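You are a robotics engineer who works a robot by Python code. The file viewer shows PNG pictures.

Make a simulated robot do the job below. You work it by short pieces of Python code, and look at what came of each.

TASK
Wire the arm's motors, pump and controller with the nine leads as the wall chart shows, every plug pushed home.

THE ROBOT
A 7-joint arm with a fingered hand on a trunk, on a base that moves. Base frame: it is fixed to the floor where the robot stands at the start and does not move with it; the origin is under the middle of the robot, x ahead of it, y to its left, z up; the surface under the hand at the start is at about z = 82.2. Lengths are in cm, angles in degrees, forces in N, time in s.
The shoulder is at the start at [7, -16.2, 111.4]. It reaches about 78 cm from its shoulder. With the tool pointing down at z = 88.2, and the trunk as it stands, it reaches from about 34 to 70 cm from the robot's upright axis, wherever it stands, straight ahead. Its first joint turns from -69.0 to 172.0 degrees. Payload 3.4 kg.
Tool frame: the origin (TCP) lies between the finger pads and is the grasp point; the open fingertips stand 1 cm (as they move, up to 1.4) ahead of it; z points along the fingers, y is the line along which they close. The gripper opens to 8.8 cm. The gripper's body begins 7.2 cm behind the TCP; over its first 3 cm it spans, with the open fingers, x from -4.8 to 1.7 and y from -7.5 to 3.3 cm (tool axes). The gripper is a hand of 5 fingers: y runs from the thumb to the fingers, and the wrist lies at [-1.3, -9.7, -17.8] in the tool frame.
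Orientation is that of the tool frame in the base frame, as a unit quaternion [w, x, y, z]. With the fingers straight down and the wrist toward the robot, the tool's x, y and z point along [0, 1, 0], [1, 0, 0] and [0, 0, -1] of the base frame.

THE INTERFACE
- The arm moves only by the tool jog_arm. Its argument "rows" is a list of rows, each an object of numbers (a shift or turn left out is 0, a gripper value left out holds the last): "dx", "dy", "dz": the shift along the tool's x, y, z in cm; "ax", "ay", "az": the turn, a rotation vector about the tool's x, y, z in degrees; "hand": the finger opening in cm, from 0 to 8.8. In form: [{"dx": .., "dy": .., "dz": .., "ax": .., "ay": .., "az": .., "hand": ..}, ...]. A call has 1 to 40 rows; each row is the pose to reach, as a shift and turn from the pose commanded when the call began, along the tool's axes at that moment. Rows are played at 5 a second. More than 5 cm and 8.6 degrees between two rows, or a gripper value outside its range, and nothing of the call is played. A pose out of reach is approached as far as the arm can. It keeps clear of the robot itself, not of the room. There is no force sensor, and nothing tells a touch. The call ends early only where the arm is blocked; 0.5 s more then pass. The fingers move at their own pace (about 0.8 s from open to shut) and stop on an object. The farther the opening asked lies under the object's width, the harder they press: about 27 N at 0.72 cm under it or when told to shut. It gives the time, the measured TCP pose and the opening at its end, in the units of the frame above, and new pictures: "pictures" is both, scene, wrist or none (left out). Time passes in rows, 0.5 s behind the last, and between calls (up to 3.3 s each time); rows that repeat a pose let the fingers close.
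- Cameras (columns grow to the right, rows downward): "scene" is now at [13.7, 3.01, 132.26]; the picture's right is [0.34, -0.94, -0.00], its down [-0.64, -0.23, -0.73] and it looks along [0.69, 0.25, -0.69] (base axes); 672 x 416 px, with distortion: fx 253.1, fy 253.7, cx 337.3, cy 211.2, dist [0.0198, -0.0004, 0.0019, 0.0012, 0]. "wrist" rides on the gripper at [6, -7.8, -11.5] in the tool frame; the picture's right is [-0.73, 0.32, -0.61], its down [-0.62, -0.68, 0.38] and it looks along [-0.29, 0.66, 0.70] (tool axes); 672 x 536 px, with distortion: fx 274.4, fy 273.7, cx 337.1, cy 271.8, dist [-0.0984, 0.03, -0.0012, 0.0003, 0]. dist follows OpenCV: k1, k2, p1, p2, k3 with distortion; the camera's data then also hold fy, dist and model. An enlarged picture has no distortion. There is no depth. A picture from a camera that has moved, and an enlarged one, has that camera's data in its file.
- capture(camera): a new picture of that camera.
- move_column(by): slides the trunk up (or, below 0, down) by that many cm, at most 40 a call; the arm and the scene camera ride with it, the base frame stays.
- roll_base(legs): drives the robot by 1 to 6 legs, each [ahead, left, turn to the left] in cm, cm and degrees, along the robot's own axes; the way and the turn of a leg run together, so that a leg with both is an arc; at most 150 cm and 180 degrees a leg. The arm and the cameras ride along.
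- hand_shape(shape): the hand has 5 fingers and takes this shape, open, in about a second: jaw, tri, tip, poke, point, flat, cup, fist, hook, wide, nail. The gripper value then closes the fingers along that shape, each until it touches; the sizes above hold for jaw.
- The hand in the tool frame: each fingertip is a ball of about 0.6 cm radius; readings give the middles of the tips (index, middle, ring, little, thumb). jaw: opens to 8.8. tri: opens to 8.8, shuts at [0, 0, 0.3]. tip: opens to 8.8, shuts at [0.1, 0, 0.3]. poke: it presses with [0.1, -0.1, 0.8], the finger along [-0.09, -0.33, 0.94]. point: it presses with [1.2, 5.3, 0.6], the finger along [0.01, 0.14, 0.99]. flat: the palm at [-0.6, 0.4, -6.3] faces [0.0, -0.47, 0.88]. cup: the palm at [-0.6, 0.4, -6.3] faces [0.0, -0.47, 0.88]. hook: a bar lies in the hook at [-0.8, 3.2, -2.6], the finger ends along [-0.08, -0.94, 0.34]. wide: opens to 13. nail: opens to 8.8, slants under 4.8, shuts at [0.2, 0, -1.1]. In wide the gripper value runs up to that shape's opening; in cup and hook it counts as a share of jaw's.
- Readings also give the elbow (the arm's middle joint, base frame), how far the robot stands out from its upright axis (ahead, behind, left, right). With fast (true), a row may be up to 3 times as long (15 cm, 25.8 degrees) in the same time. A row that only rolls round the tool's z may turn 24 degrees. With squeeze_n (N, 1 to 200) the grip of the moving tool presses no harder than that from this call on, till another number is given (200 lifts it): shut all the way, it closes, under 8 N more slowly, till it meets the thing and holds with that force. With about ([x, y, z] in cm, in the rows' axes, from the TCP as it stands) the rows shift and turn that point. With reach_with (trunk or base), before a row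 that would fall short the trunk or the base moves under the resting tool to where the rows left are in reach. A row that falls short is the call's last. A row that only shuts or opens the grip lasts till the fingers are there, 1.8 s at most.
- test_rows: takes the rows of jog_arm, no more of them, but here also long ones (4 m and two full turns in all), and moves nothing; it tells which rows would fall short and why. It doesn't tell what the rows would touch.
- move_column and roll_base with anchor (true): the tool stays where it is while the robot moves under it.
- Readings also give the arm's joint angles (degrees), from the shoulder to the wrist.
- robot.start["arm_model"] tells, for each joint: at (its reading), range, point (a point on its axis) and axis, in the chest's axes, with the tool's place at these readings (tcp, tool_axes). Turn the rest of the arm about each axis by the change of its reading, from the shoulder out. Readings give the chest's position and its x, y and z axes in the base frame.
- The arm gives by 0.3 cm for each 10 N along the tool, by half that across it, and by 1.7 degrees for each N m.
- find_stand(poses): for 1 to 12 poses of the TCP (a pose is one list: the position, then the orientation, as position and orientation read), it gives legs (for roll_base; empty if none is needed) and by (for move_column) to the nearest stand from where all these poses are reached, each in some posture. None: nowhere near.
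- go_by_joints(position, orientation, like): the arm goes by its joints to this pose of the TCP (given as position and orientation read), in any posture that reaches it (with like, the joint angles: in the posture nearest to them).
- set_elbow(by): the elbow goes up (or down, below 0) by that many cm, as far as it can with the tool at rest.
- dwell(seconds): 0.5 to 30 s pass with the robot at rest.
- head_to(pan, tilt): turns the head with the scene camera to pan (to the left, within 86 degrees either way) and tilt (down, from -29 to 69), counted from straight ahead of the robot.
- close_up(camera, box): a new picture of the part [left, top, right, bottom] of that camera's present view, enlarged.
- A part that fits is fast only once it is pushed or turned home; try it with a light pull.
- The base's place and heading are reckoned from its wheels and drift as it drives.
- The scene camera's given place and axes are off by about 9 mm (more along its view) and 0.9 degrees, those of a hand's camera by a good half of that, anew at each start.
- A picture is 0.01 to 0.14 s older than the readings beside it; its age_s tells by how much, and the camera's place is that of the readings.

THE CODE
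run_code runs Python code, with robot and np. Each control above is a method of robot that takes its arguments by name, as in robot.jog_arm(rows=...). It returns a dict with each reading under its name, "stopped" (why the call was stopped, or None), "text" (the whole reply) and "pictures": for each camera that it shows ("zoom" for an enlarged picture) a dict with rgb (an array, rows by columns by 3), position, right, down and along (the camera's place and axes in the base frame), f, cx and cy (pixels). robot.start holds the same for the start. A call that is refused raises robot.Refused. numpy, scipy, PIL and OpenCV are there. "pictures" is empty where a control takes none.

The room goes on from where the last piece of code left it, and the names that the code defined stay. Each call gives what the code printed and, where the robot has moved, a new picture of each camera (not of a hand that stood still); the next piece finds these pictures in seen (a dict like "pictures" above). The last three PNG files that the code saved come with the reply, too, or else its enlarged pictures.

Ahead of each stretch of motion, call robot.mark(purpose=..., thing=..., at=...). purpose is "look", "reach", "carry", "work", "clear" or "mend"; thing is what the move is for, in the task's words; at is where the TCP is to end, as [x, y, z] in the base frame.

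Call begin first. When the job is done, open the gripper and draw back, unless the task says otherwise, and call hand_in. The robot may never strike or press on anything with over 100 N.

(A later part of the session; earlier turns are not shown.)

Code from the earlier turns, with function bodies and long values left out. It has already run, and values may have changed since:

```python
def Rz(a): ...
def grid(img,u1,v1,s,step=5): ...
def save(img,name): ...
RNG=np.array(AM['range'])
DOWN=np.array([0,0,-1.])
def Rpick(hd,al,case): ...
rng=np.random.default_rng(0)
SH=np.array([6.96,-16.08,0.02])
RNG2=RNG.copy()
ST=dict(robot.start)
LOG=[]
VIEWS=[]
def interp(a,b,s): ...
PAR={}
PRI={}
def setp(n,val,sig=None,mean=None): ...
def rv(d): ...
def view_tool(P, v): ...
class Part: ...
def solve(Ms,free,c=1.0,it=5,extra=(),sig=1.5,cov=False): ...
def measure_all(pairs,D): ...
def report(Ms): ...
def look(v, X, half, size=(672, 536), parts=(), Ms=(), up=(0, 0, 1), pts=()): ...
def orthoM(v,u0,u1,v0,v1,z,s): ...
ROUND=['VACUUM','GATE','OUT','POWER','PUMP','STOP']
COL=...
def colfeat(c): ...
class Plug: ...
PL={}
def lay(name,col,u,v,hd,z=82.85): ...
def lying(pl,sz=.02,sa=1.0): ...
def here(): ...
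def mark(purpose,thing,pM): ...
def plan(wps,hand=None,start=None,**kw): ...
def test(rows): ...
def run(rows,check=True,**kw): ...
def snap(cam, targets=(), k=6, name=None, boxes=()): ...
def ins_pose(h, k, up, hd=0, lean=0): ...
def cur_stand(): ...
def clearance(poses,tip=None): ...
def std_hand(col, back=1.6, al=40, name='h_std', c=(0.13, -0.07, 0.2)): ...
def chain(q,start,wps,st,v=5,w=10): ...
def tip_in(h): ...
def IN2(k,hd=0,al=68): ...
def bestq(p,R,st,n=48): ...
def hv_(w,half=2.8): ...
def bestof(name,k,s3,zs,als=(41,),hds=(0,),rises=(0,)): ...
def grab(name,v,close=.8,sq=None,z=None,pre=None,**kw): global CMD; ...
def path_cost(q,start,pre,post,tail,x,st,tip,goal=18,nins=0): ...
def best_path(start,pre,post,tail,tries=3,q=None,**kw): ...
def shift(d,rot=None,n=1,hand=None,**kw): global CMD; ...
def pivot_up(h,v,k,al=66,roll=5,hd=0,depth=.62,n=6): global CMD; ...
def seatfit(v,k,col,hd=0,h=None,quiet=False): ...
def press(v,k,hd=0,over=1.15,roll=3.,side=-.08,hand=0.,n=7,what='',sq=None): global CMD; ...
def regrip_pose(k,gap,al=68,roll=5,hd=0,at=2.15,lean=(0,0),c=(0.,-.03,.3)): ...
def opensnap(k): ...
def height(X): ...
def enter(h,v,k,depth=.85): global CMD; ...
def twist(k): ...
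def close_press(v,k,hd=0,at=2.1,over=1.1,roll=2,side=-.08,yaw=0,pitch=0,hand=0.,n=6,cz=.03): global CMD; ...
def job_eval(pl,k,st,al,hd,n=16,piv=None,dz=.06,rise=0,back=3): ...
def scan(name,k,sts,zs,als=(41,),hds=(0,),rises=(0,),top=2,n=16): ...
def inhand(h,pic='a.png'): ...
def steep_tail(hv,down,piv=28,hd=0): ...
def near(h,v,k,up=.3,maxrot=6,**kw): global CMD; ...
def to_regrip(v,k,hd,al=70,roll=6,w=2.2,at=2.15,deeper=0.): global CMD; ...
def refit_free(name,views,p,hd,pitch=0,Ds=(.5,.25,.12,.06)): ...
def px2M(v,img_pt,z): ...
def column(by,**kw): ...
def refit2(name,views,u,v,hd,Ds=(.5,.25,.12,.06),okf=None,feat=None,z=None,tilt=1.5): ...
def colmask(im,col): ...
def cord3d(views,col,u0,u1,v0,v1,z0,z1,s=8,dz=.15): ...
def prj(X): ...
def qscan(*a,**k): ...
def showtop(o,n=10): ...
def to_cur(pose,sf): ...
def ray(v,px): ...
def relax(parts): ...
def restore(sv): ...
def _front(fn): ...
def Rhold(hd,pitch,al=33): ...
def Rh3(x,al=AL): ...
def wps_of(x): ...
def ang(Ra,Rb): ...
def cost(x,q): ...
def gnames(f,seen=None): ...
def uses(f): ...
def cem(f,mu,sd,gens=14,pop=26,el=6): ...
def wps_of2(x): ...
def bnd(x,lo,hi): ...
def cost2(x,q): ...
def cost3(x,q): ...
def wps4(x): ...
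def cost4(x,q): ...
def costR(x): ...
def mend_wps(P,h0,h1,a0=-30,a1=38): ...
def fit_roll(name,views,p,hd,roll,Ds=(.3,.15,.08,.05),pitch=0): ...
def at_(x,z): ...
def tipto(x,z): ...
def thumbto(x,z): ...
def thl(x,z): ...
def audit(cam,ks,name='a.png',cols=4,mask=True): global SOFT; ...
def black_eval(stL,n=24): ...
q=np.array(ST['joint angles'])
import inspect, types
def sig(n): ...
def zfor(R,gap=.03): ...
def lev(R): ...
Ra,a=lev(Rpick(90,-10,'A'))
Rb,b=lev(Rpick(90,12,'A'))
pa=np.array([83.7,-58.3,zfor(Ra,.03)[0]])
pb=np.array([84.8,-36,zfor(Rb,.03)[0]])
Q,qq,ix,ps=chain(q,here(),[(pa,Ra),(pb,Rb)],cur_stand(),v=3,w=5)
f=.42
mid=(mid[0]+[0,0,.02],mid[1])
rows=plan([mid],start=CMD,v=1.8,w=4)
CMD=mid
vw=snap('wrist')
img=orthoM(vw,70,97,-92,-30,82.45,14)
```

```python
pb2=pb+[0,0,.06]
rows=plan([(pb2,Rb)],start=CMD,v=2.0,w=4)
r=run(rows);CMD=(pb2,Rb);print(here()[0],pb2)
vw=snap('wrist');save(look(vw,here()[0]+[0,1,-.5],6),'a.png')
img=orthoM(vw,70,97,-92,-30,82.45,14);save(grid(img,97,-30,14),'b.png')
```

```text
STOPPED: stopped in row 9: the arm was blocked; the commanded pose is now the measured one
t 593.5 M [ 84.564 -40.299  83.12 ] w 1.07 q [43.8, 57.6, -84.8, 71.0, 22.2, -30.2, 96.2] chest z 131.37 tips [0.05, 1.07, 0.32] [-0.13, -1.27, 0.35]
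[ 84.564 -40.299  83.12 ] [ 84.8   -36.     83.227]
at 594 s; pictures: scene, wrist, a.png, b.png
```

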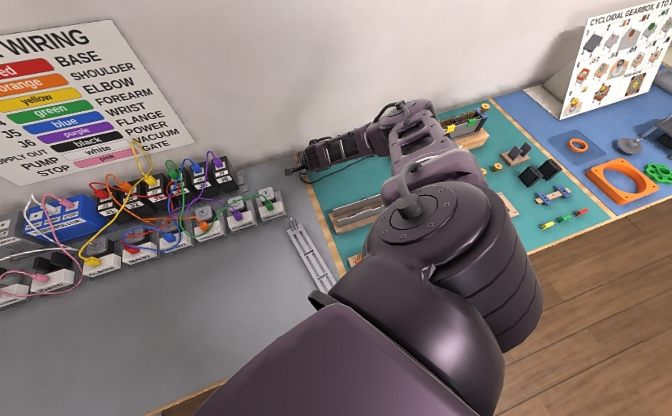

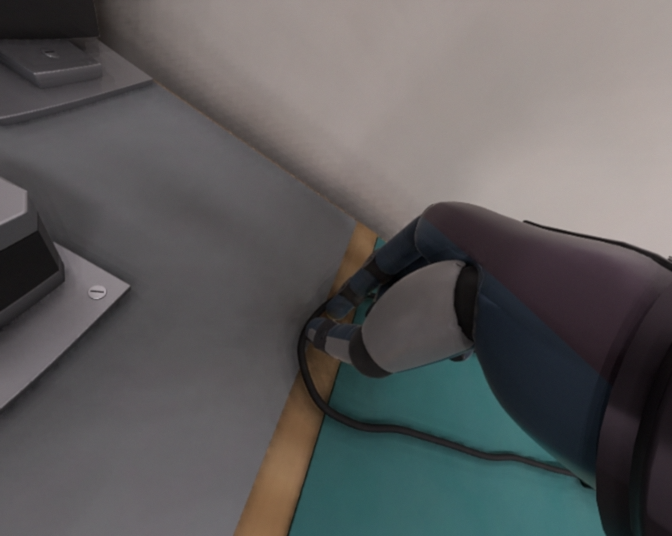

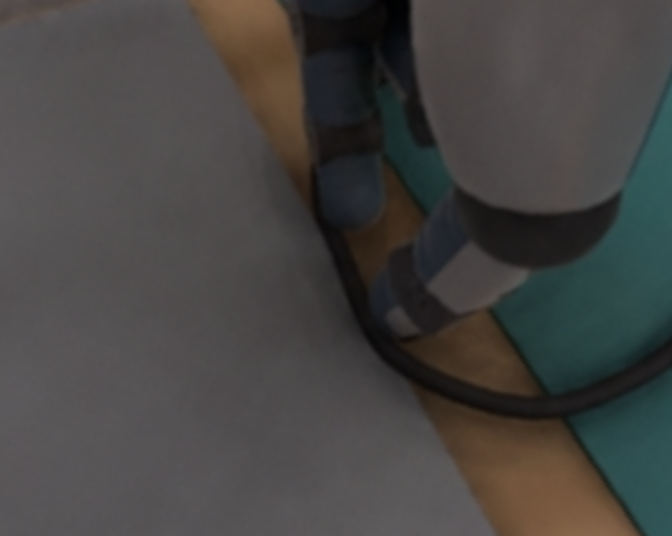

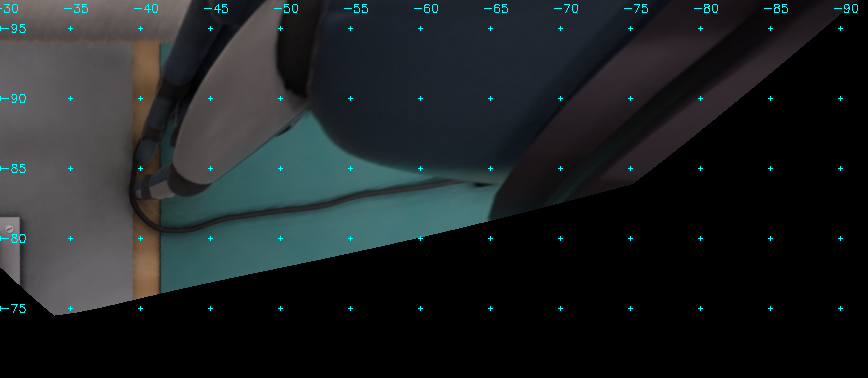

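```python
print(r['text'][:900])
CMD=here()
vs=snap('scene',[[85,-62,82.5],[85,-45,82.5]],5)
save(look(vs,np.array([85,-58,82.5]),22),'a.png')
```

```text
clock: 593.5
position: [93.7, -14.72, 83.12]
orientation: [-0.053, 0.61, 0.789, 0.049]
gripper_width: 1.07
shape: tip
fingertips: [[0.05, 1.07, 0.32], [-0.76, -0.25, -3.99], [-2.01, -0.52, -4.65], [-3.15, -0.63, -5.13], [-0.13, -1.27, 0.35]]
joint angles: [43.8, 57.6, -84.8, 71.0, 22.2, -30.2, 96.2]
elbow: [74.08, -37.49, 117.84]
joints allow a turn about the tool's z of: [90.0, -70.0]
trunk travel left (down, up): [-79.9, 14.1]
robot x, y, heading: [30.1, -25.23, 48.2]
stands out: [53.3, 26.1, 26.1, 47.3]
chest position: [30.67, -25.59, 131.37]
chest axes: [[0.6684, 0.7438, 0.0004], [-0.7438, 0.6684, 0.003], [0.0019, -0.0023, 1.0]]
head pan, tilt: [-52.0, 60.0]
stopped in row 9: the arm was blocked; the commanded pose is now the measured one
at 594 s; pictures: a.png
```

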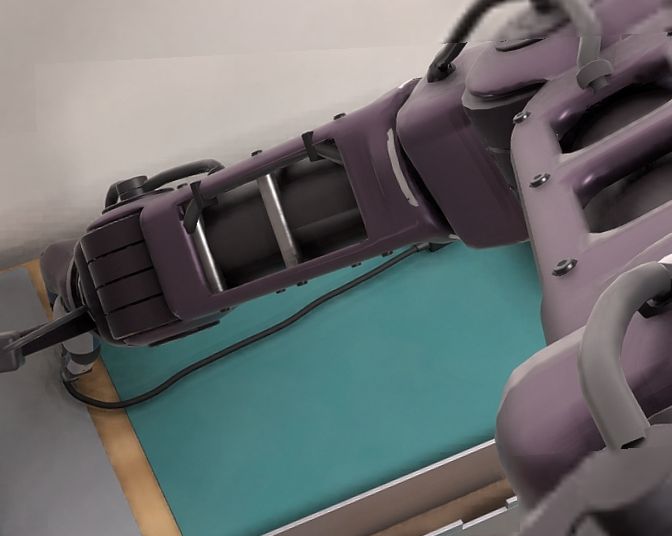

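```python
q=np.array(ST['joint angles'],float);p0,R0_=here()
for al in (-10,-18,-26):
  for hd in (98,):
    Rg=Rpick(hd,al,'A');g=np.array([84.7,-65.0,83.17]);hvp=g+[0,1.3,3.0]
    wps=[(p0+[0,-.7,.3],R0_),(p0+[0,-3,4],interp((p0,R0_),(p0,Rg),.1)[1]),(hvp+[0,3,1.5],Rg),(hvp,Rg),(g,Rg)]
    Q,qq,ix,ps=chain(q,here(),wps,cur_stand(),v=3,w=5);print(al,hd,qq.round(),Q[-1].round(),clearance(ps[1:]).round(1))
print(PAR['d_black'],COL if 'COL' in globals() else None)
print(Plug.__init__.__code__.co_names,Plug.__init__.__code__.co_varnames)
print([k for k in PL])
```

```text
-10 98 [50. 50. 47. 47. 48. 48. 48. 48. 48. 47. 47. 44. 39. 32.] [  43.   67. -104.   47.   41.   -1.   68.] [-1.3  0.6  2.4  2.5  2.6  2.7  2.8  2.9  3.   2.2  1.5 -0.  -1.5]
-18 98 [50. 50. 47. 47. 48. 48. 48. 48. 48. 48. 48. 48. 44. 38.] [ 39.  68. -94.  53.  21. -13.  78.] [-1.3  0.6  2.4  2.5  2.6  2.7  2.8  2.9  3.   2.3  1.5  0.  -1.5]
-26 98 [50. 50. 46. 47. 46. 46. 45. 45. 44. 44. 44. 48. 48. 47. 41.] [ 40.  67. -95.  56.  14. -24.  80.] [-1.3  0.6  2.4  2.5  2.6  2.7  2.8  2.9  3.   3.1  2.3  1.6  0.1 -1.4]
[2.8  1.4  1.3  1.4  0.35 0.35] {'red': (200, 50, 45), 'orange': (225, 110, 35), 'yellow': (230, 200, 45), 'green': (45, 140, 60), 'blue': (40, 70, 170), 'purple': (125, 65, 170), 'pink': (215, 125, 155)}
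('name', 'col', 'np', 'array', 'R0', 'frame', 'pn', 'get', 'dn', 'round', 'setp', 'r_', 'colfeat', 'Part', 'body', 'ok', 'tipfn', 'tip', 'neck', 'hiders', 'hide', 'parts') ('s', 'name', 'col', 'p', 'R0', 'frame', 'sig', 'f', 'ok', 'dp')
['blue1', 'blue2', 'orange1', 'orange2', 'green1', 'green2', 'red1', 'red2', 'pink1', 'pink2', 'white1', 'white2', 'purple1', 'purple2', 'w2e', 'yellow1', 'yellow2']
at 594 s; pictures: none, as the robot has not moved
```

```python
Rg=Rpick(98,-18,'A');g=np.array([84.7,-65.0,83.17]);hvp=g+[0,1.3,3.0]
wps=[(p0+[0,-.8,.5],R0_),(p0+[0,-3,4],interp((p0,R0_),(p0,Rg),.1)[1]),(hvp+[0,4,1.5],Rg),(hvp,Rg)]
rows=plan(wps,v=3.2,w=6,hand=(3.0,.3,.8))
print(len(rows),[round(x.get('hand',-1),1) for x in rows]);print(test(rows))
```

```text
10 [-1, -1, -1, 1.5, 1.8, 2.2, 2.6, 3.0, 3.0, 3.0]
every row is in reach
at 594 s; pictures: scene, wrist
```

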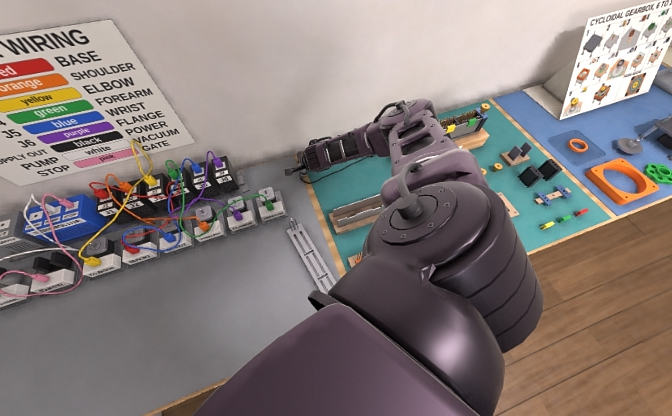

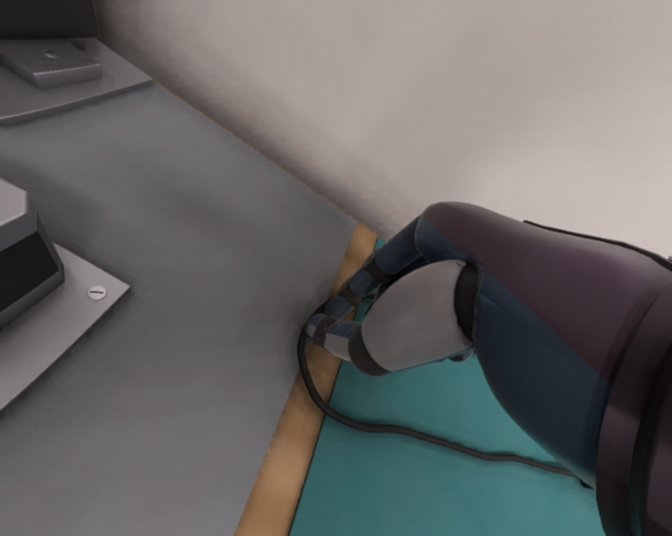

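```python
mark('reach','black lead plug',hvp)
r=run(rows);CMD=(hvp,Rg)
vw=snap('wrist',[[84.7,-65.5,82.8],[89,-66,82.8]],5);save(look(vw,np.array([86,-65.5,82.8]),5),'a.png')
img=orthoM(vw,70,97,-92,-30,82.8,14);save(grid(img,97,-30,14),'b.png')
```

```text
t 596.3 M [ 84.77  -63.986  86.22 ] w 2.98 q [45.1, 73.9, -95.8, 63.8, 25.5, -19.2, 72.3] chest z 131.26 tips [0.0, 2.13, 0.45] [-0.03, -2.16, 0.2]
at 596 s; pictures: scene, wrist, a.png, b.png
```

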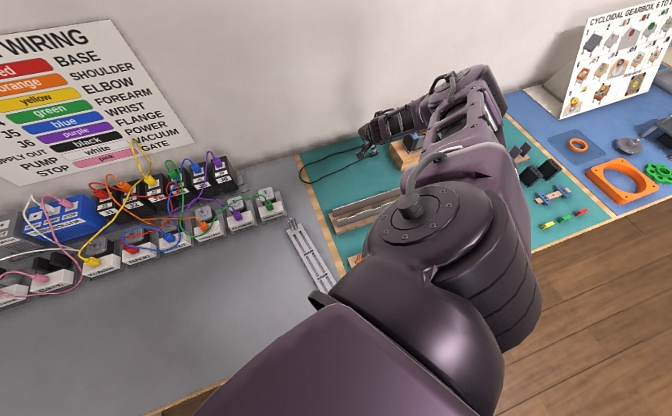

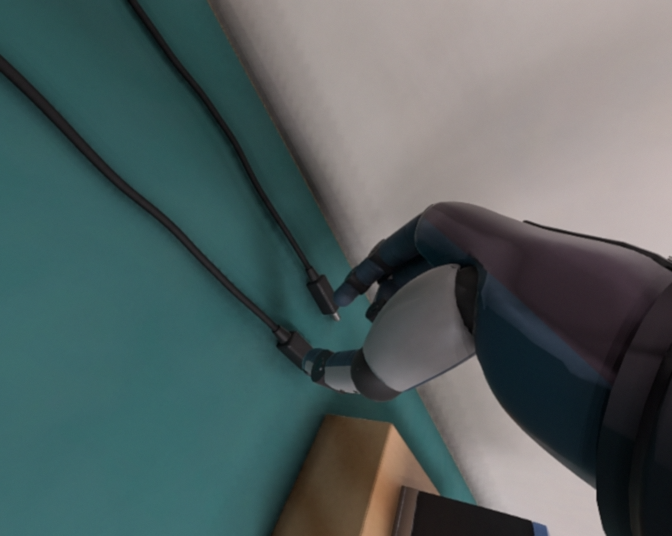

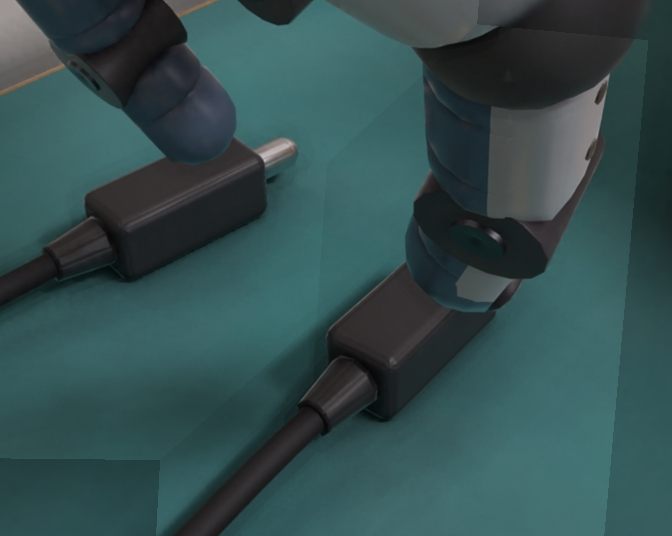

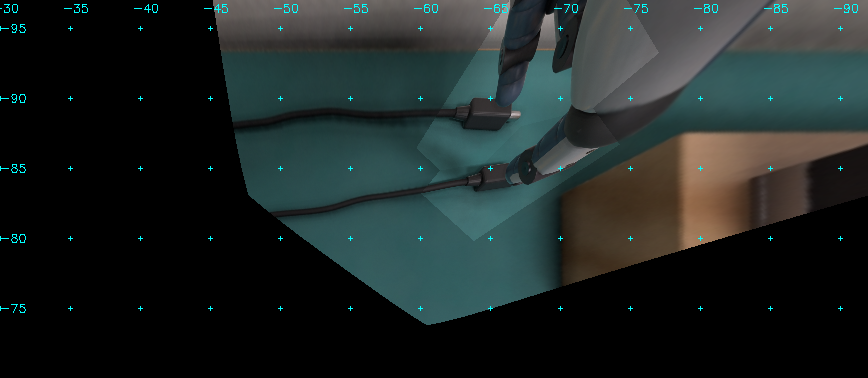

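```python
import dis
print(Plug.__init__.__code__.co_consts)
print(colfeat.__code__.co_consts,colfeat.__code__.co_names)
print({k:PAR[k] for k in PAR if k.startswith('d_')})
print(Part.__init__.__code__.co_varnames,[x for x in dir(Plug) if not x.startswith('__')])
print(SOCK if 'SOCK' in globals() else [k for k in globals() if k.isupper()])
```

```text
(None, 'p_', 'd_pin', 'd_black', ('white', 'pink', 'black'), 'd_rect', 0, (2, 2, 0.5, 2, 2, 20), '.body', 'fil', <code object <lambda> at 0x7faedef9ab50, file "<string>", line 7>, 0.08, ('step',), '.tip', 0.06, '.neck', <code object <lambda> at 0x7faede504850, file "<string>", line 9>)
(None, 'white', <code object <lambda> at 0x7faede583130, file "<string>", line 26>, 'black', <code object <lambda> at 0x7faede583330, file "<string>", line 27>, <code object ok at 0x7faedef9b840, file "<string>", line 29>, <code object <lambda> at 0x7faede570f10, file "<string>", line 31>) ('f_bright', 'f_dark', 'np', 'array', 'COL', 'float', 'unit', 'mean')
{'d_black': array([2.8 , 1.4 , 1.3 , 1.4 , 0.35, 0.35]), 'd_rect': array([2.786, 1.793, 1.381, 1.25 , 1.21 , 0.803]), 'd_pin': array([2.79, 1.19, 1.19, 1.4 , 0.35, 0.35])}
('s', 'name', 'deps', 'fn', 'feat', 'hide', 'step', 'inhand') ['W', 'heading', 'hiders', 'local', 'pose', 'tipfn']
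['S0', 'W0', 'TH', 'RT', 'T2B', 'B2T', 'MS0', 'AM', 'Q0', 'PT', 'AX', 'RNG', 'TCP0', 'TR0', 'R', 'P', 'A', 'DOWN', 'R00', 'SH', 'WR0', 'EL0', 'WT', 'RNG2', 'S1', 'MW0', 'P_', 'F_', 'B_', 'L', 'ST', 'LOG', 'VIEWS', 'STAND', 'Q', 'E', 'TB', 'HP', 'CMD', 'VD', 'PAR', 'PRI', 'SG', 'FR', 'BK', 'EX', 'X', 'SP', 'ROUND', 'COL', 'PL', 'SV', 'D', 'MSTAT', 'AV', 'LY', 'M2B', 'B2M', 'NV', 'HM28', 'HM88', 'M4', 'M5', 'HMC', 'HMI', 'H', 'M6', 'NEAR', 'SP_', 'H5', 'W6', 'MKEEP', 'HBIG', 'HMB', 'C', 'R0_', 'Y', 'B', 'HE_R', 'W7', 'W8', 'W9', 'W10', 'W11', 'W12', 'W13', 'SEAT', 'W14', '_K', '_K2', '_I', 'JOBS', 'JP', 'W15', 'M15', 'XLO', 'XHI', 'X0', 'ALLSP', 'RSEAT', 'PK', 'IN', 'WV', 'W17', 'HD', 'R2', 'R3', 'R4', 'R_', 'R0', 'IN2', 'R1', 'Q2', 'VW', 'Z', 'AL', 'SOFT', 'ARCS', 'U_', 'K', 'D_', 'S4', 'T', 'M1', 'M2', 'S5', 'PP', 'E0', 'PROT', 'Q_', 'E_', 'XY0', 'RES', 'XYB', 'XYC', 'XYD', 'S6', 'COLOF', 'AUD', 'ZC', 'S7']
at 596 s; pictures: none, as the robot has not moved
```

```python
print(ROUND,PRI.get('d_black'),PRI.get('d_pin'),PAR['ztab'])
a=lay('black1','black',84.6,-66.9,-80,82.81);b=lay('black2','black',88.8,-66.1,-90,82.81);print(a.dn,a.round)
PAR['d_black']=np.array([2.8,1.2,1.2,1.2,.27,.27])
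save(look(vw,np.array([86.5,-65.5,82.8]),4,parts=a.parts+b.parts),'a.png')
vs=snap('scene',[[86,-65,82.8]],6);save(look(vs,np.array([86.5,-65.5,82.8]),6,parts=a.parts+b.parts),'b.png')
```

```text
['VACUUM', 'GATE', 'OUT', 'POWER', 'PUMP', 'STOP'] (array([2.8 , 1.4 , 1.3 , 1.4 , 0.35, 0.35]), array([0.3, 0.3, 0.3, 0.3, 0.3, 0.3])) (array([2.79, 1.19, 1.19, 1.4 , 0.35, 0.35]), array([0.02, 0.02, 0.02, 0.1 , 0.02, 0.02])) [82.21]
d_black True
at 596 s; pictures: a.png, b.png
```

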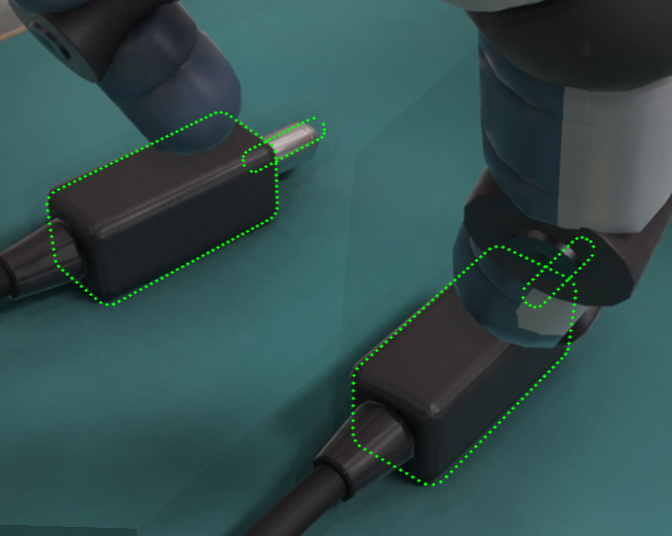

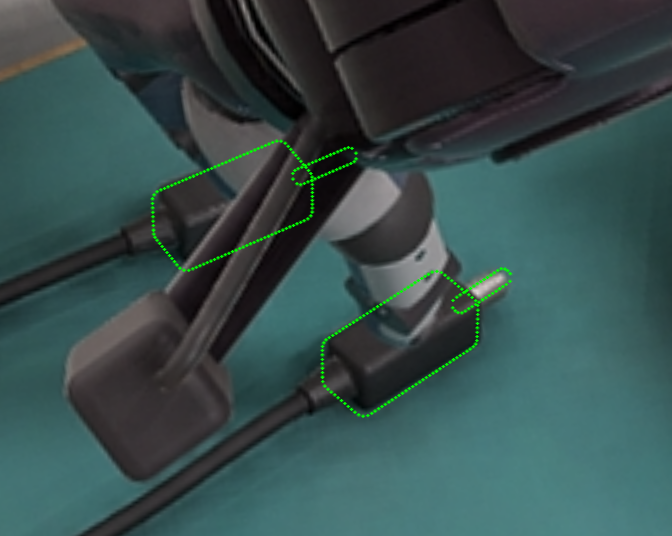

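```python
setp('d_black',[2.79,1.19,1.19,1.2,.5,.5],[.05,.05,.05,.3,.15,.15]) if len(inspect.signature(setp).parameters)>=3 else None
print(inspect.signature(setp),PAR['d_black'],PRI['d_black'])
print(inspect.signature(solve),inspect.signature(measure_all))
for D in (.3,.15,.08):
    Ms=measure_all([(vw,a.body),(vw,b.body),(vw,b.tip)],D)
    sd,_,_=solve(Ms,[a.pn,b.pn,'d_black'],c=1.5,it=4,cov=True,extra=[lying(a),lying(b)])
report(Ms)
for x in (a,b):print(x.local()[0],x.heading(),sd[x.pn].round(2))
print(PAR['d_black'],sd['d_black'])
save(look(vw,np.array([86.5,-65.5,82.8]),4,parts=a.parts+b.parts,Ms=Ms),'a.png')
```

```text
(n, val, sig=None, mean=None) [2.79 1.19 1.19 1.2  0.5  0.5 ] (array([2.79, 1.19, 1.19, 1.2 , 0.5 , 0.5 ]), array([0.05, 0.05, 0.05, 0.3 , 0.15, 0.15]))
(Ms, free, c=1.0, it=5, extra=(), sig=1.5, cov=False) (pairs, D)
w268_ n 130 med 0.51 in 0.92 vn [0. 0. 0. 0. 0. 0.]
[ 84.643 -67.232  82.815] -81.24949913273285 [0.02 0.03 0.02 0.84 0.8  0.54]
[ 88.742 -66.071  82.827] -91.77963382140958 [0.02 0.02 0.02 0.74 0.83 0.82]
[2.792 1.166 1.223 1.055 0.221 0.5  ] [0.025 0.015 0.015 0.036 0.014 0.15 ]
at 596 s; pictures: a.png
```

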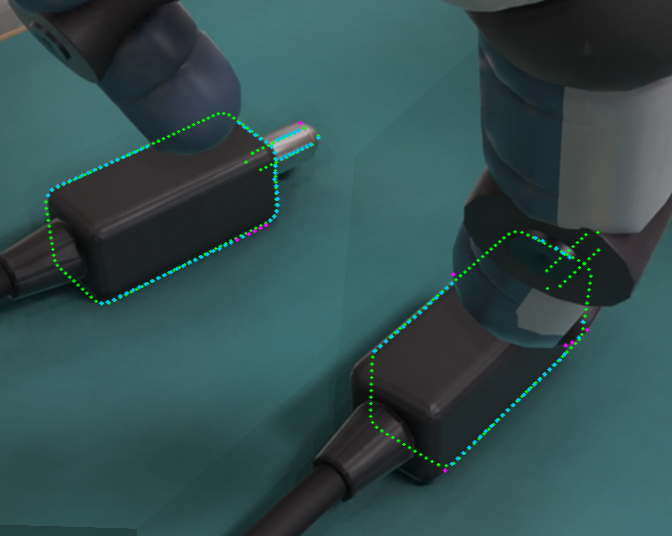

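```python
setp('d_black',[2.79,1.19,1.19,1.12,.55,.55],[.02,.02,.02,.05,.02,.02])
a=lay('black1','black',84.6,-66.92,-81,82.81)
save(look(vw,np.array([86.5,-65.5,82.8]),4,parts=a.parts+b.parts),'a.png')
pp,Rp=a.local();c=pp-Rp[:,0]*1.7
Rg=Rpick(99,-18,'A');g=c-Rg@np.array([.08,-.06,.33]);g[2]=83.26;print(g,view_tool(PAR,vw)[0],here()[0])
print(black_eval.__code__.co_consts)
```

```text
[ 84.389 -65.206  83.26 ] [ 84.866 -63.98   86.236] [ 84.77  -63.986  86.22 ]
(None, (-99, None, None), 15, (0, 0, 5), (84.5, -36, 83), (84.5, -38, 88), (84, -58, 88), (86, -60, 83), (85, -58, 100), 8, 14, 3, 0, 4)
at 596 s; pictures: a.png
```

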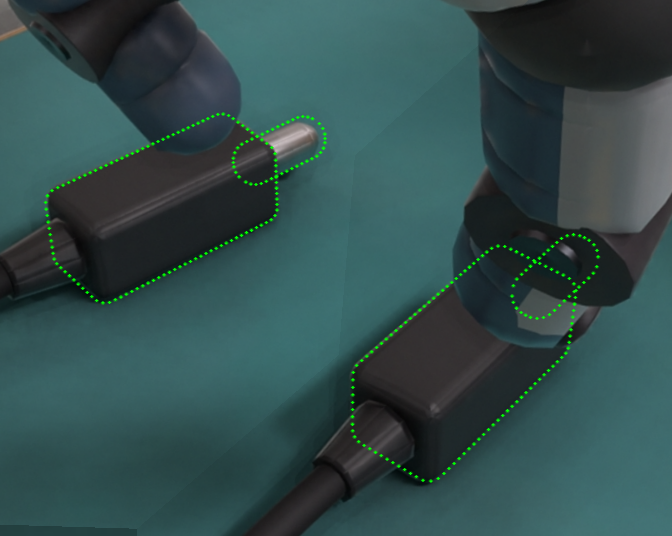

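```python
import time
def Rf(psi,th,phi):
    # fingers toward heading psi, pitched down th; phi=0 palm down (x to the left), +90: x down
    h=np.array([np.cos(np.radians(psi)),np.sin(np.radians(psi)),0]);t=np.radians(th)
    z=np.cos(t)*h+np.sin(t)*DOWN;x=np.cross([0,0,1.],h);y=np.cross(z,x);f=np.radians(phi)
    x2=np.cos(f)*x-np.sin(f)*y;return np.array([x2,np.cross(z,x2),z]).T
print(Rf(0,0,90).round(2),Rf(0,90,0).round(2))
S6_=(24.,12.,55.,131.3);cs=cur_stand();q=np.array(ST['joint angles'],float)
print(SH,RNG2 if 'RNG2' in globals() else RNG)
t=time.time();Q,qq,ix,ps=chain(q,here(),[(g,Rg)],cs,v=3,w=5);qg=Q[-1];print(qq,qg,time.time()-t)
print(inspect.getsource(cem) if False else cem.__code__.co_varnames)
for pos in [(52,33),(55,36),(50,36),(56,30)]:
  for hd in (140,160,180):
    print(pos,hd,[bestq(np.array([*pos,83.2]),Rpick(hd,al,'A'),S6_,n=24) for al in (25,38)])
```

```text
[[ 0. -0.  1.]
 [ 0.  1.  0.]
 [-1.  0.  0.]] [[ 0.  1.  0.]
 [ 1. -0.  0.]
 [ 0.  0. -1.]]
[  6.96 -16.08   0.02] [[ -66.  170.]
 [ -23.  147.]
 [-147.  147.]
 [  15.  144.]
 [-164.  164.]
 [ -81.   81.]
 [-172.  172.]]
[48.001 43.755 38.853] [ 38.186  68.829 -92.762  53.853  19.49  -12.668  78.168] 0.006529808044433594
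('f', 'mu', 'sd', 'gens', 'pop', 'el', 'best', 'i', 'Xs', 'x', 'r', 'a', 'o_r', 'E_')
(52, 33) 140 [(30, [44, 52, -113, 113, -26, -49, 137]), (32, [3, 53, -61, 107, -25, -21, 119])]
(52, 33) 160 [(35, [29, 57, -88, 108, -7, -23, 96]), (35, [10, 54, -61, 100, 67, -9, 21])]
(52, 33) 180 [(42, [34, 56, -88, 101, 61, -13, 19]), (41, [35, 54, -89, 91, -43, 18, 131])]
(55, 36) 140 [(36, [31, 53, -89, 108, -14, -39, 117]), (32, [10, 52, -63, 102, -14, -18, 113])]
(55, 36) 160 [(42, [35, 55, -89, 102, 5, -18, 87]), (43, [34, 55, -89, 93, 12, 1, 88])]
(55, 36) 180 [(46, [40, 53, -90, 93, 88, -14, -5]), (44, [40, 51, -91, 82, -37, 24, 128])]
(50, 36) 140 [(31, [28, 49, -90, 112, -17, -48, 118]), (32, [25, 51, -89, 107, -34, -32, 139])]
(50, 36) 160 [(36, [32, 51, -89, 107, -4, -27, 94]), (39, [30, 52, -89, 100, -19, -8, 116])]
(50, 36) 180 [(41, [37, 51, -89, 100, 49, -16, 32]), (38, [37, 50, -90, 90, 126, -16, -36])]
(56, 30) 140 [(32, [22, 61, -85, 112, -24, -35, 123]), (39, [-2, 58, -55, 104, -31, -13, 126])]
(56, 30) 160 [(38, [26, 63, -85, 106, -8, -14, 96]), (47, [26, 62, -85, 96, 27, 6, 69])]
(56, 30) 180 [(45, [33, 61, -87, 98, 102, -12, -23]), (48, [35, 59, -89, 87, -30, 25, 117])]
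at 596 s; pictures: none, as the robot has not moved
```

```python
def loc2M(s,a,l,z):
    c,sn=np.cos(np.radians(s[2])),np.sin(np.radians(s[2]));return np.array([s[0]+a*c-l*sn,s[1]+a*sn+l*c,z])
def slerpR(Ra,Rb,f): return interp((np.zeros(3),Ra),(np.zeros(3),Rb),f)[1]
def bl_wps(x):
    a,l,psi,th,phi=x[:5];R5=Rf(cs[2]+psi,th,phi);R5b=Rf(S6_[2]+psi,th,phi)
    R3=rv(x[5:8])@slerpR(Rg,R5,.7);R2=rv(x[8:11])@slerpR(Rg,R3,.62);R1_=slerpR(Rg,R2,.35)
    w1=[(np.array([84,-62,96.]),R1_),(np.array([83,-59,120.]),R2),(np.array([81,-56,141.]),R3),(np.array([71,-46,151.]),slerpR(R3,R5,.5)),(loc2M(cs,a,l,151.),R5)]
    Re=Rpick(x[11],x[12],'A');R6=rv(x[13:16])@slerpR(R5b,Re,.2);R8=rv(x[16:19])@slerpR(R6,Re,.55)
    w3=[(np.array([x[19],x[20],139.]),R6),(np.array([59,15,122.]),slerpR(R6,R8,.5)),(np.array([66,17,108.]),R8),(np.array([64,29,95.]),slerpR(R8,Re,.6)),(np.array([58,35,87.]),Re),(np.array([55,37,83.3]),Re)]
    return w1,(loc2M(S6_,a,l,151.),R5b),w3
def bl_cost(x,pr=False):
    w1,s3,w3=bl_wps(x)
    Q1,q1,i1,p1=chain(qg,(g,Rg),w1,cs,v=6,w=12);Q3,q3,i3,p3=chain(Q1[-1],s3,w3,S6_,v=6,w=12)
    rot=sum(ang(a[1],b[1]) for a,b in zip([(g,Rg)]+w1[:-1],w1))+sum(ang(a[1],b[1]) for a,b in zip([s3]+w3[:-1],w3))
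    up=max(p[1][2,2] for p in p1+p3)
    m=min(q1.min(),q3.min())
    c=-min(m,26)-.05*min(q3[-1],40)+.02*rot+bnd(x[0],28,42)+bnd(x[1],-24,-4)+60*max(0,up+.15)+bnd(x[11],140,175)*.3+bnd(x[12],25,40)*.3+bnd(x[19],48,53)+bnd(x[20],24,32)
    if pr: print('m',q1.min().round(),q3.min().round(),'rot',round(rot),'up',up.round(2),x.round());print(np.r_[Q1[i1],Q3[i3]].round())
    return c
best=[]
for mu0 in ([34,-14,50,25,20],[34,-14,70,30,60],[36,-14,20,25,0],[34,-14,80,20,-20]):
    mu=np.array(mu0+[0]*6+[155,33]+[0]*6+[51,28],float);sd=np.array([3,4,20,12,25]+[14]*6+[10,5]+[14]*6+[2,3],float)
    t=time.time();o=cem(bl_cost,mu,sd,gens=14,pop=26);print(type(o),time.time()-t)
    xb=o[1] if isinstance(o,tuple) else o
    best.append((bl_cost(xb,True),xb))
```

```text
Traceback (most recent call last):
  File "code498", line 23, in <module>
    t=time.time();o=cem(bl_cost,mu,sd,gens=14,pop=26);print(type(o),time.time()-t)
                    ~~~^^^^^^^^^^^^^^^^^^^^^^^^^^^^^^
  File "code414", line 4, in cem
    Xs=mu+sd*rng.normal(size=(pop,)+mu.shape);Xs[0]=best[1];r=[f(x) for x in Xs];o_r=np.argsort([a[0] for a in r])
                                                                                                 ~^^^
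IndexError: invalid index to scalar variable.
at 596 s; pictures: none, as the robot has not moved
```

```python
def cem2(f,mu,sd,gens=14,pop=26,el=6):
    mu=np.array(mu,float);sd=np.array(sd,float);best=(f(mu),mu.copy())
    for i in range(gens):
        Xs=mu+sd*rng.normal(size=(pop,len(mu)));Xs[0]=best[1];r=np.array([f(x) for x in Xs]);o=np.argsort(r)
        if r[o[0]]<best[0]:best=(r[o[0]],Xs[o[0]].copy())
        E_=Xs[o[:el]];mu=E_.mean(0);sd=.6*sd+.45*E_.std(0)
    return best
best=[]
for mu0 in ([34,-14,50,25,20],[34,-14,70,30,60],[36,-14,20,25,0],[34,-14,80,20,-20]):
    mu=np.array(mu0+[0]*6+[155,33]+[0]*6+[51,28],float);sd=np.array([3,4,20,12,25]+[14]*6+[10,5]+[14]*6+[2,3],float)
    t=time.time();o=cem2(bl_cost,mu,sd,gens=12,pop=24);print(round(o[0],1),time.time()-t)
    bl_cost(o[1],True);best.append(o)
```

```text
-5.6 16.067989110946655
m 9.0 9.0 rot 182 up -0.5 [ 30. -11.  75.  30. -57.  20.   5. -28.  10.   8.  -4. 167.  33. -26.  12.  15.  -5.   9.   6.  49.  27.]
[[  68.   90. -108.   78.   72.  -13.   35.]
 [  86.  107.  -85.   85.  120.  -45.   10.]
 [  93.  105.  -58.   85.  119.  -58.   26.]
 [  98.   95.  -40.   95.  120.  -71.   39.]
 [ 107.   75.  -35.  135.  104.  -60.   86.]
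 [  90.   82.  -40.  133.  136.  -67.   63.]
 [  78.  118.  -80.  126.  149.  -70.   -8.]
 [  74.   99. -101.  103.  147.  -63.  -32.]
 [  65.   75. -109.   99.  153.  -28.  -45.]
 [  52.   60. -105.   98.  154.   -4.  -53.]
 [  45.   52. -101.   92.  154.   -1.  -54.]]
-5.1 18.444704294204712
m 18.0 9.0 rot 248 up -0.19 [ 39. -17.  72.  11.   8.   8. -13. -13. -19.  -0.  -4. 162.  43. -27.  14.   8.   1.  -9.  17.  53.  26.]
[[  34.   91.  -79.   85.   -3.  -14.   90.]
 [  60.  114.  -76.   97.  -22.   18.   98.]
 [  88.  102.  -71.   70.    3.   63.   96.]
 [  91.  100.  -58.   88.    4.   60.  112.]
 [  91.   80.  -62.  111.   20.   39.   93.]
 [  86.  104.  -63.  135.    0.   41.  146.]
 [  80.  119.  -93.  121.   -9.   70.  116.]
 [  76.   99. -108.   99.  -16.   67.  103.]
 [  65.   74. -115.   93.    3.   35.   98.]
 [  49.   60. -104.   93.   19.   13.   90.]
 [  41.   52.  -98.   87.   21.   11.   85.]]
-5.8 18.456185817718506
m 12.0 10.0 rot 245 up -0.53 [ 37. -25.  42.  32.  34.   2.   6.  -5.   4.  -9. -23. 168.  24. -13.  -6.  28.  27.   6.   7.  53.  26.]
[[  35.   91.  -79.   88.    0.  -22.   93.]
 [  48.  118.  -71.  110.   -9.  -11.  103.]
 [  35.  110.  -23.   66.  -14.   69.  106.]
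 [  42.  114.  -13.   85.   -6.   65.  110.]
 [  32.  106.    4.  104.   -2.   52.  102.]
 [  28.  110.    1.  124.   -3.   61.  107.]
 [  63.  123.  -81.  125.   -4.   71.   70.]
 [  63.  100. -108.   98.    8.   71.   49.]
 [  61.   79. -111.  104.   15.   22.   64.]
 [  53.   60. -105.  104.   26.  -10.   69.]
 [  43.   53.  -97.   98.   20.  -13.   71.]]
-9.7 20.21336579322815
m 16.0 14.0 rot 238 up -0.45 [ 36. -10.  37.  27.  37. -11. -19. -25.   6.  -1. -17. 175.  34. -25.  19.  24.  -4.   6.  -6.  52.  31.]
[[ 37.  90. -81.  90.   3. -30.  86.]
 [ 44. 116. -67. 119.   4. -32.  81.]
 [ 52. 127. -49. 104.  -3.  18.  75.]
 [ 51. 128. -30. 102.   6.  43.  85.]
 [ 15. 116.  22. 128.  20.  15.  83.]
 [  5. 124.   6. 122.  22.  55. 103.]
 [ 34. 126. -64. 124.   4.  67.  86.]
 [ 21. 105. -64. 105.  -3.  55.  94.]
 [ 23.  74. -58.  97. -43.  37. 131.]
 [ 32.  58. -73.  93. -66.  24. 154.]
 [ 31.  51. -76.  87. -69.  20. 155.]]
at 596 s; pictures: none, as the robot has not moved
```

```python
o=cem2(bl_cost,best[3][1],np.array([2,3,10,8,15]+[8]*6+[6,4]+[8]*6+[1.5,2],float),gens=16,pop=26);print(o[0]);bl_cost(o[1],True);xb=o[1]
w1,s3,w3=bl_wps(xb);Q1,q1,i1,p1=chain(qg,(g,Rg),w1,cs,v=6,w=12);Q3,q3,i3,p3=chain(Q1[-1],s3,w3,S6_,v=6,w=12)
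Hs=std_hand('black',back=1.7,al=35)
for HD in (-10,0,10):
    hv=ins_pose(Hs,'OUT',1.6,HD,lean=1);tail=steep_tail(hv,4.1,30,HD)
    e=w3[-1];wp=[(e[0]+[1,0,7],e[1]),((e[0]+hv[0])/2*[1,1,0]+[0,0,104],slerpR(e[1],hv[1],.6)),(hv[0]+[-3,0,5],hv[1]),hv]+list(tail)
    Q,qq,ix,ps=chain(Q3[-1],e,wp,S6_,v=5,w=10);print(HD,qq[ix].round(),qq.min().round(),Q[ix[3]].round(),Q[-1].round())
```

```text
-12.44189893614723
m 20.0 16.0 rot 249 up -0.48 [ 37. -10.  39.  29.  37.  -3. -17. -28.  -4.  -6. -21. 170.  33. -36.  23.  18.  10.   3.  -7.  53.  30.]
[[  37.   89.  -81.   92.    1.  -35.   87.]
 [  45.  113.  -68.  123.   -2.  -48.   80.]
 [  58.  125.  -52.  104.   -6.   17.   82.]
 [  54.  125.  -30.  102.    1.   44.   91.]
 [  11.  116.   26.  124.   15.   20.   88.]
 [   6.  128.    4.  118.   18.   60.  117.]
 [  39.  126.  -67.  125.    2.   64.   93.]
 [  36.  105.  -81.  107.    4.   54.   83.]
 [  37.   77.  -79.  100.  -24.   27.  115.]
 [  50.   60. -101.   96.  -41.    9.  140.]
 [  45.   52.  -99.   90.  -41.    5.  138.]]
-10 [ 26. -37. -46. -45. -43. -41. -38. -33. -25. -23. -29. -36.] -46.0 [  97.   17. -192.   86.   -2.  -51.  125.] [ 114.   35. -183.   95.  -34.  -31.  147.]
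0 [ 26. -36. -43. -40. -38. -36. -33. -28. -23. -22. -24. -31.] -43.0 [  98.   26. -187.   86.  -19.  -52.  121.] [ 115.   44. -178.   93.  -55.  -25.  150.]
10 [ 26. -34. -38. -34. -32. -30. -28. -27. -30. -29. -31. -33.] -38.0 [  98.   36. -181.   84.  -37.  -49.  119.] [ 115.   46. -180.   88.  -83.  -27.  169.]
at 596 s; pictures: none, as the robot has not moved
```

```python
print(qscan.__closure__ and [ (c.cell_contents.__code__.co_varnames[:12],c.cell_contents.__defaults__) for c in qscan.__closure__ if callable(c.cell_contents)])
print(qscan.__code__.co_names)
for al in (25,35,42):
  Hs=std_hand('black',back=1.7,al=al)
  for k in ('OUT','POWER'):
    for HD in (-10,0,10,20):
      hv=ins_pose(Hs,k,1.6,HD,lean=1);tail=steep_tail(hv,4.1,30,HD)
      print(al,k,HD,bestq(hv[0],hv[1],S6_,n=24),bestq(*tail[-1],S6_,n=24))
```

```text
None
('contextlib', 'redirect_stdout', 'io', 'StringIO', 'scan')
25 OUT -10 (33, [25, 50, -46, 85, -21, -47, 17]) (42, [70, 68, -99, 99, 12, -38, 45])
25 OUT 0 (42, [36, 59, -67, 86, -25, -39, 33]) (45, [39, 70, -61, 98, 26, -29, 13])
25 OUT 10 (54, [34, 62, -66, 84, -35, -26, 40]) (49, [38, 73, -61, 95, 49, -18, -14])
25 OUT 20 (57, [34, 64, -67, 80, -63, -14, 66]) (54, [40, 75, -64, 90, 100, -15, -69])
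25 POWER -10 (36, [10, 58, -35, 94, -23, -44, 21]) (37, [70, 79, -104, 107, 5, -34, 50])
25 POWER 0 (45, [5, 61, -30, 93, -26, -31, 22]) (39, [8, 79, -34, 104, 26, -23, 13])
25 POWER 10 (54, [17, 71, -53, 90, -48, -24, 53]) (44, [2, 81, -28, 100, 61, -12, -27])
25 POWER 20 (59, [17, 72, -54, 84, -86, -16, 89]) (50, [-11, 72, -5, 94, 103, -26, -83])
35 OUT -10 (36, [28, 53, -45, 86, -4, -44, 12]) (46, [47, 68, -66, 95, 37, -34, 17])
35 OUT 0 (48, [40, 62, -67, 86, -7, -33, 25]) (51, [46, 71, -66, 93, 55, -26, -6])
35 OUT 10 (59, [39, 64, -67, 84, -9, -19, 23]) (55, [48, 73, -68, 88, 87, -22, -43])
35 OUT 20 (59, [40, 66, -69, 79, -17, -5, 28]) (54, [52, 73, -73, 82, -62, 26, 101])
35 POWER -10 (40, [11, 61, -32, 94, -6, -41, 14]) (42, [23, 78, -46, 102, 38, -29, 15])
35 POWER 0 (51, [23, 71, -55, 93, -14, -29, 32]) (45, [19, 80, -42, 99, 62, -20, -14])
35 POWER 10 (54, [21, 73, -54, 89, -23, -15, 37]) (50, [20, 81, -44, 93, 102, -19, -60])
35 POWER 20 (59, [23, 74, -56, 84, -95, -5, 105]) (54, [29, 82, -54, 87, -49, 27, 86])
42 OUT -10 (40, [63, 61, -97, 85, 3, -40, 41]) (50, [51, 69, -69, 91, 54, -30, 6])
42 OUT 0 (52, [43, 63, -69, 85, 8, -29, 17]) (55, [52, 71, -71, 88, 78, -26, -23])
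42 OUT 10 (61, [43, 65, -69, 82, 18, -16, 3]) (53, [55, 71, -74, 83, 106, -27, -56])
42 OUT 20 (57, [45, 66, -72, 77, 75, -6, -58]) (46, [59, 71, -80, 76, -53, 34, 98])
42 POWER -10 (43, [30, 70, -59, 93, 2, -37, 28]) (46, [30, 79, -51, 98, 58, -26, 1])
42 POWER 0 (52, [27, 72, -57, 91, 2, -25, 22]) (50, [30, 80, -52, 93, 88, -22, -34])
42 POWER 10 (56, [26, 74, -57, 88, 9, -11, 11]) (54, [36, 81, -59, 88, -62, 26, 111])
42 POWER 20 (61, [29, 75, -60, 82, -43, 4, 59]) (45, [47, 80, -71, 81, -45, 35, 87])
at 596 s; pictures: none, as the robot has not moved
```

```python
Hs=std_hand('black',back=1.7,al=35);HD=8
hv=ins_pose(Hs,'OUT',1.6,HD,lean=1);tail=steep_tail(hv,4.1,30,HD);e=w3[-1]
print(ang(e[1],hv[1]),hv[0],hv[1].round(2),e[1].round(2))
lift=(e[0]+[1,0,5],e[1]);pre=(hv[0]+[-2,0,3],hv[1])
t=time.time();b_=best_path(e,[lift],[pre,hv],tail,tries=2,q=Q3[-1],st=S6_,tip=tip_in(Hs),nins=3);print(time.time()-t)
```

```text
88.81057517245534 [89.752 35.365 95.876] [[-0.58 -0.14  0.8 ]
 [-0.08  0.99  0.11]
 [-0.81  0.   -0.59]] [[-0.82  0.17 -0.54]
 [ 0.14  0.99  0.09]
 [ 0.55  0.   -0.83]]
20.6 11 4.2 [  83.   60. -134.   84.  -32.  -31.   76.] [[56.0, 37.0, 88.0], [60.0, 36.0, 92.0], [72.0, 39.0, 99.0], [88.0, 35.0, 99.0], [90.0, 35.0, 96.0]]
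17.8 11 3.9 [  83.   60. -134.   84.  -32.  -31.   76.] [[56.0, 37.0, 88.0], [67.0, 44.0, 98.0], [78.0, 36.0, 99.0], [88.0, 35.0, 99.0], [90.0, 35.0, 96.0]]
43.85523962974548
at 596 s; pictures: none, as the robot has not moved
```

```python
mark('reach','black lead plug',g)
s=view_tool(PAR,vw)
rows=plan([(g+[0,0,1.2],Rg),(g,Rg)],start=s,v=1.4,blend=.5);rows[1]['hand']=2.6
rows.append(dict(rows[-1]));rows.append(dict(rows[-1],hand=.5));run(rows,squeeze_n=17);CMD=(g,Rg)
vw=snap('wrist',[g],5);save(look(vw,g,3.5,parts=a.parts),'a.png');print(ST['fingertips'])
```

```text
t 598.5 M [ 84.416 -64.934  83.25 ] w 1.7 q [38.0, 69.3, -91.9, 55.1, 19.3, -13.4, 77.8] chest z 131.26 tips [0.03, 0.96, 0.16] [0.16, -0.97, 0.12]
[[0.03, 0.96, 0.16], [-0.75, -0.32, -4.39], [-2.07, -0.58, -5.05], [-3.03, -0.72, -5.56], [0.16, -0.97, 0.12]]
at 599 s; pictures: scene, wrist, a.png
```

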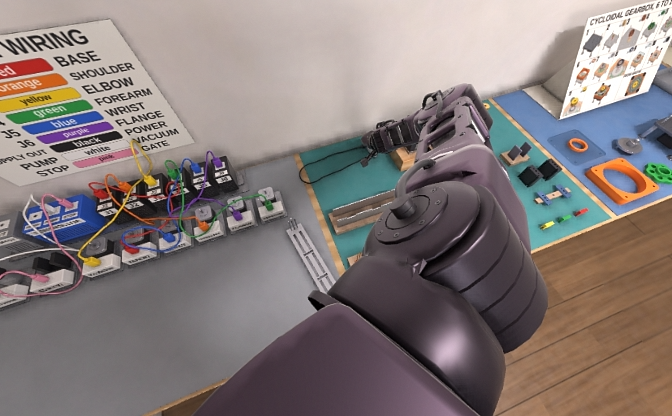

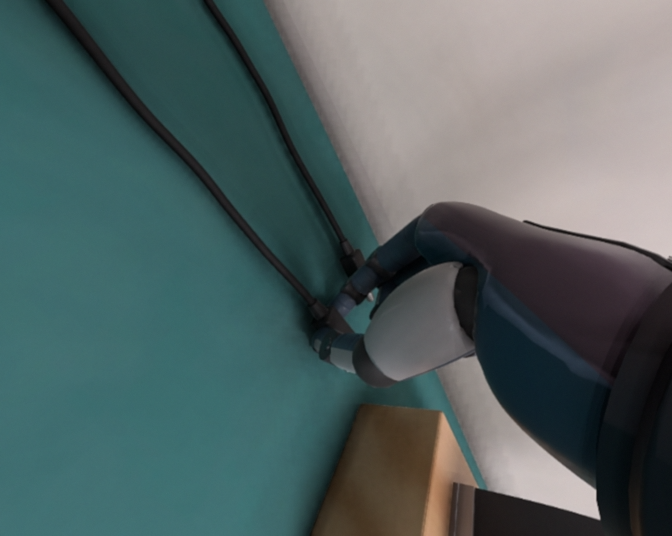

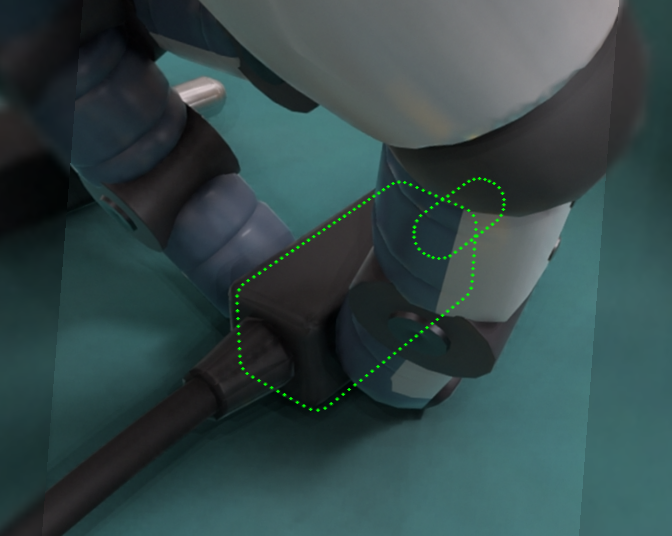

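```python
print(type(LOG),len(LOG));
x=LOG[-1];print(type(x), x.keys() if isinstance(x,dict) else x)
for vname in list(VIEWS)[-200:] if isinstance(VIEWS,dict) else []:
    pass
print(type(VIEWS))
vv=[v for v in (VIEWS.values() if isinstance(VIEWS,dict) else VIEWS) if v.get('tips') is not None]
for v in vv[20:200:5]:print(v['name'],np.round(v['tips'][0],2),np.round(v['tips'][4],2))
print(vw['tips'])
```

```text
<class 'list'> 226
<class 'dict'> dict_keys(['stopped', 'clock', 'position', 'orientation', 'gripper_width', 'shape', 'fingertips', 'joint angles', 'elbow', "joints allow a turn about the tool's z of", 'trunk travel left (down, up)', 'robot x, y, heading', 'stands out', 'chest position', 'chest axes', 'head pan, tilt'])
<class 'list'>
w15_ [0.06 2.12 0.32] [ 0.03 -2.18  0.2 ]
w20_ [0.13 1.18 0.24] [-0.03 -1.32  0.25]
s25_ [0.01 2.1  0.36] [ 0.09 -2.17  0.18]
w30_ [0.15 1.04 0.36] [-0.01 -1.29  0.21]
s35_ [-0.01  2.16  0.28] [ 0.03 -2.25  0.28]
w40_ [0.09 1.19 0.33] [ 0.15 -1.26  0.19]
w45_ [0.12 1.14 0.17] [ 0.25 -1.14  0.21]
w50_ [-0.06  1.64  0.29] [-0.06 -0.25  0.14]
s55_ [-0.01  2.11  0.47] [ 0.03 -2.23  0.2 ]
w60_ [0.13 1.02 0.22] [ 0.12 -1.15  0.11]
w65_ [0.1  1.45 0.28] [-1.09 -0.72 -0.09]
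w70_ [0.01 1.63 0.28] [-0.1  -0.82  0.13]
w75_ [0.02 1.15 0.34] [ 0.13 -1.6   0.29]
s80_ [0.14 0.24 0.3 ] [-0.09 -0.55  0.45]
w85_ [0.12 0.95 0.31] [-0.03 -1.23  0.23]
w90_ [0.13 0.98 0.26] [ 0.18 -1.21  0.24]
w95_ [-0.03  1.64  0.38] [-0.24 -0.68  0.12]
w100_ [0.09 0.9  0.32] [ 0.   -1.24  0.18]
w105_ [0.18 0.74 0.3 ] [ 0.21 -1.05  0.27]
w110_ [0.18 0.59 0.21] [-0.83 -0.77 -0.05]
w115_ [0.06 0.94 0.42] [ 0.19 -1.17  0.26]
w120_ [0.01 1.73 0.39] [ 0.02 -1.83  0.32]
w125_ [1.01 1.06 0.29] [-0.13 -1.2   0.14]
w130_ [0.24 1.09 0.26] [-0.89 -0.94 -0.02]
w135_ [0.01 1.22 0.4 ] [-0.3  -1.24  0.2 ]
s140_ [-0.03  1.35  0.38] [-0.13 -1.    0.17]
w145_ [0.22 0.88 0.26] [ 0.12 -1.07  0.23]
w150_ [0.1  0.84 0.3 ] [-0.08 -0.9   0.09]
w155_ [0.1  0.98 0.29] [ 0.09 -1.1   0.25]
w160_ [-0.01  0.88  0.44] [-0.19 -0.75  0.13]
w165_ [0.08 1.24 0.24] [ 0.04 -1.36  0.26]
s170_ [-0.01  1.16  0.28] [-0.03 -1.29  0.22]
s175_ [0.   2.16 0.48] [ 0.02 -2.1   0.16]
w180_ [0.03 1.1  0.3 ] [-0.06 -1.27  0.14]
s185_ [0.13 1.31 0.28] [ 0.   -1.    0.27]
w190_ [0.01 1.17 0.28] [-0.07 -1.32  0.17]
[[ 0.03  0.96  0.16]
 [-0.75 -0.32 -4.39]
 [-2.07 -0.58 -5.05]
 [-3.03 -0.72 -5.56]
 [ 0.16 -0.97  0.12]]
at 599 s; pictures: none, as the robot has not moved
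```

```python
Ms=refit2('black1',[vw],84.55,-66.9,-81,Ds=(.25,.12,.06),tilt=4)
a=PL['black1'];pp,Rp=a.local();tM,RM=view_tool(PAR,vw)
for i in (0,4):print(Rp.T@(tM+RM@np.array(vw['tips'][i])-pp))
balls=[tM+RM@np.array(vw['tips'][i]) for i in (0,4)]
save(look(vw,g,2.5,parts=a.parts,Ms=Ms,pts=balls),'a.png')
vs=snap('scene',[g],6);save(look(vs,g,5,parts=a.parts,pts=balls),'b.png')
```

```text
black1 at [ 84.679 -66.66   82.789] heading -78.9 pitch -1.6 roll 1.9 n 30 med 0.61 in 0.77 [0.03 0.05 0.03 2.57 3.29 2.47]
[-1.654  0.976  0.205]
[-1.858 -0.947  0.264]
at 599 s; pictures: a.png, b.png
```

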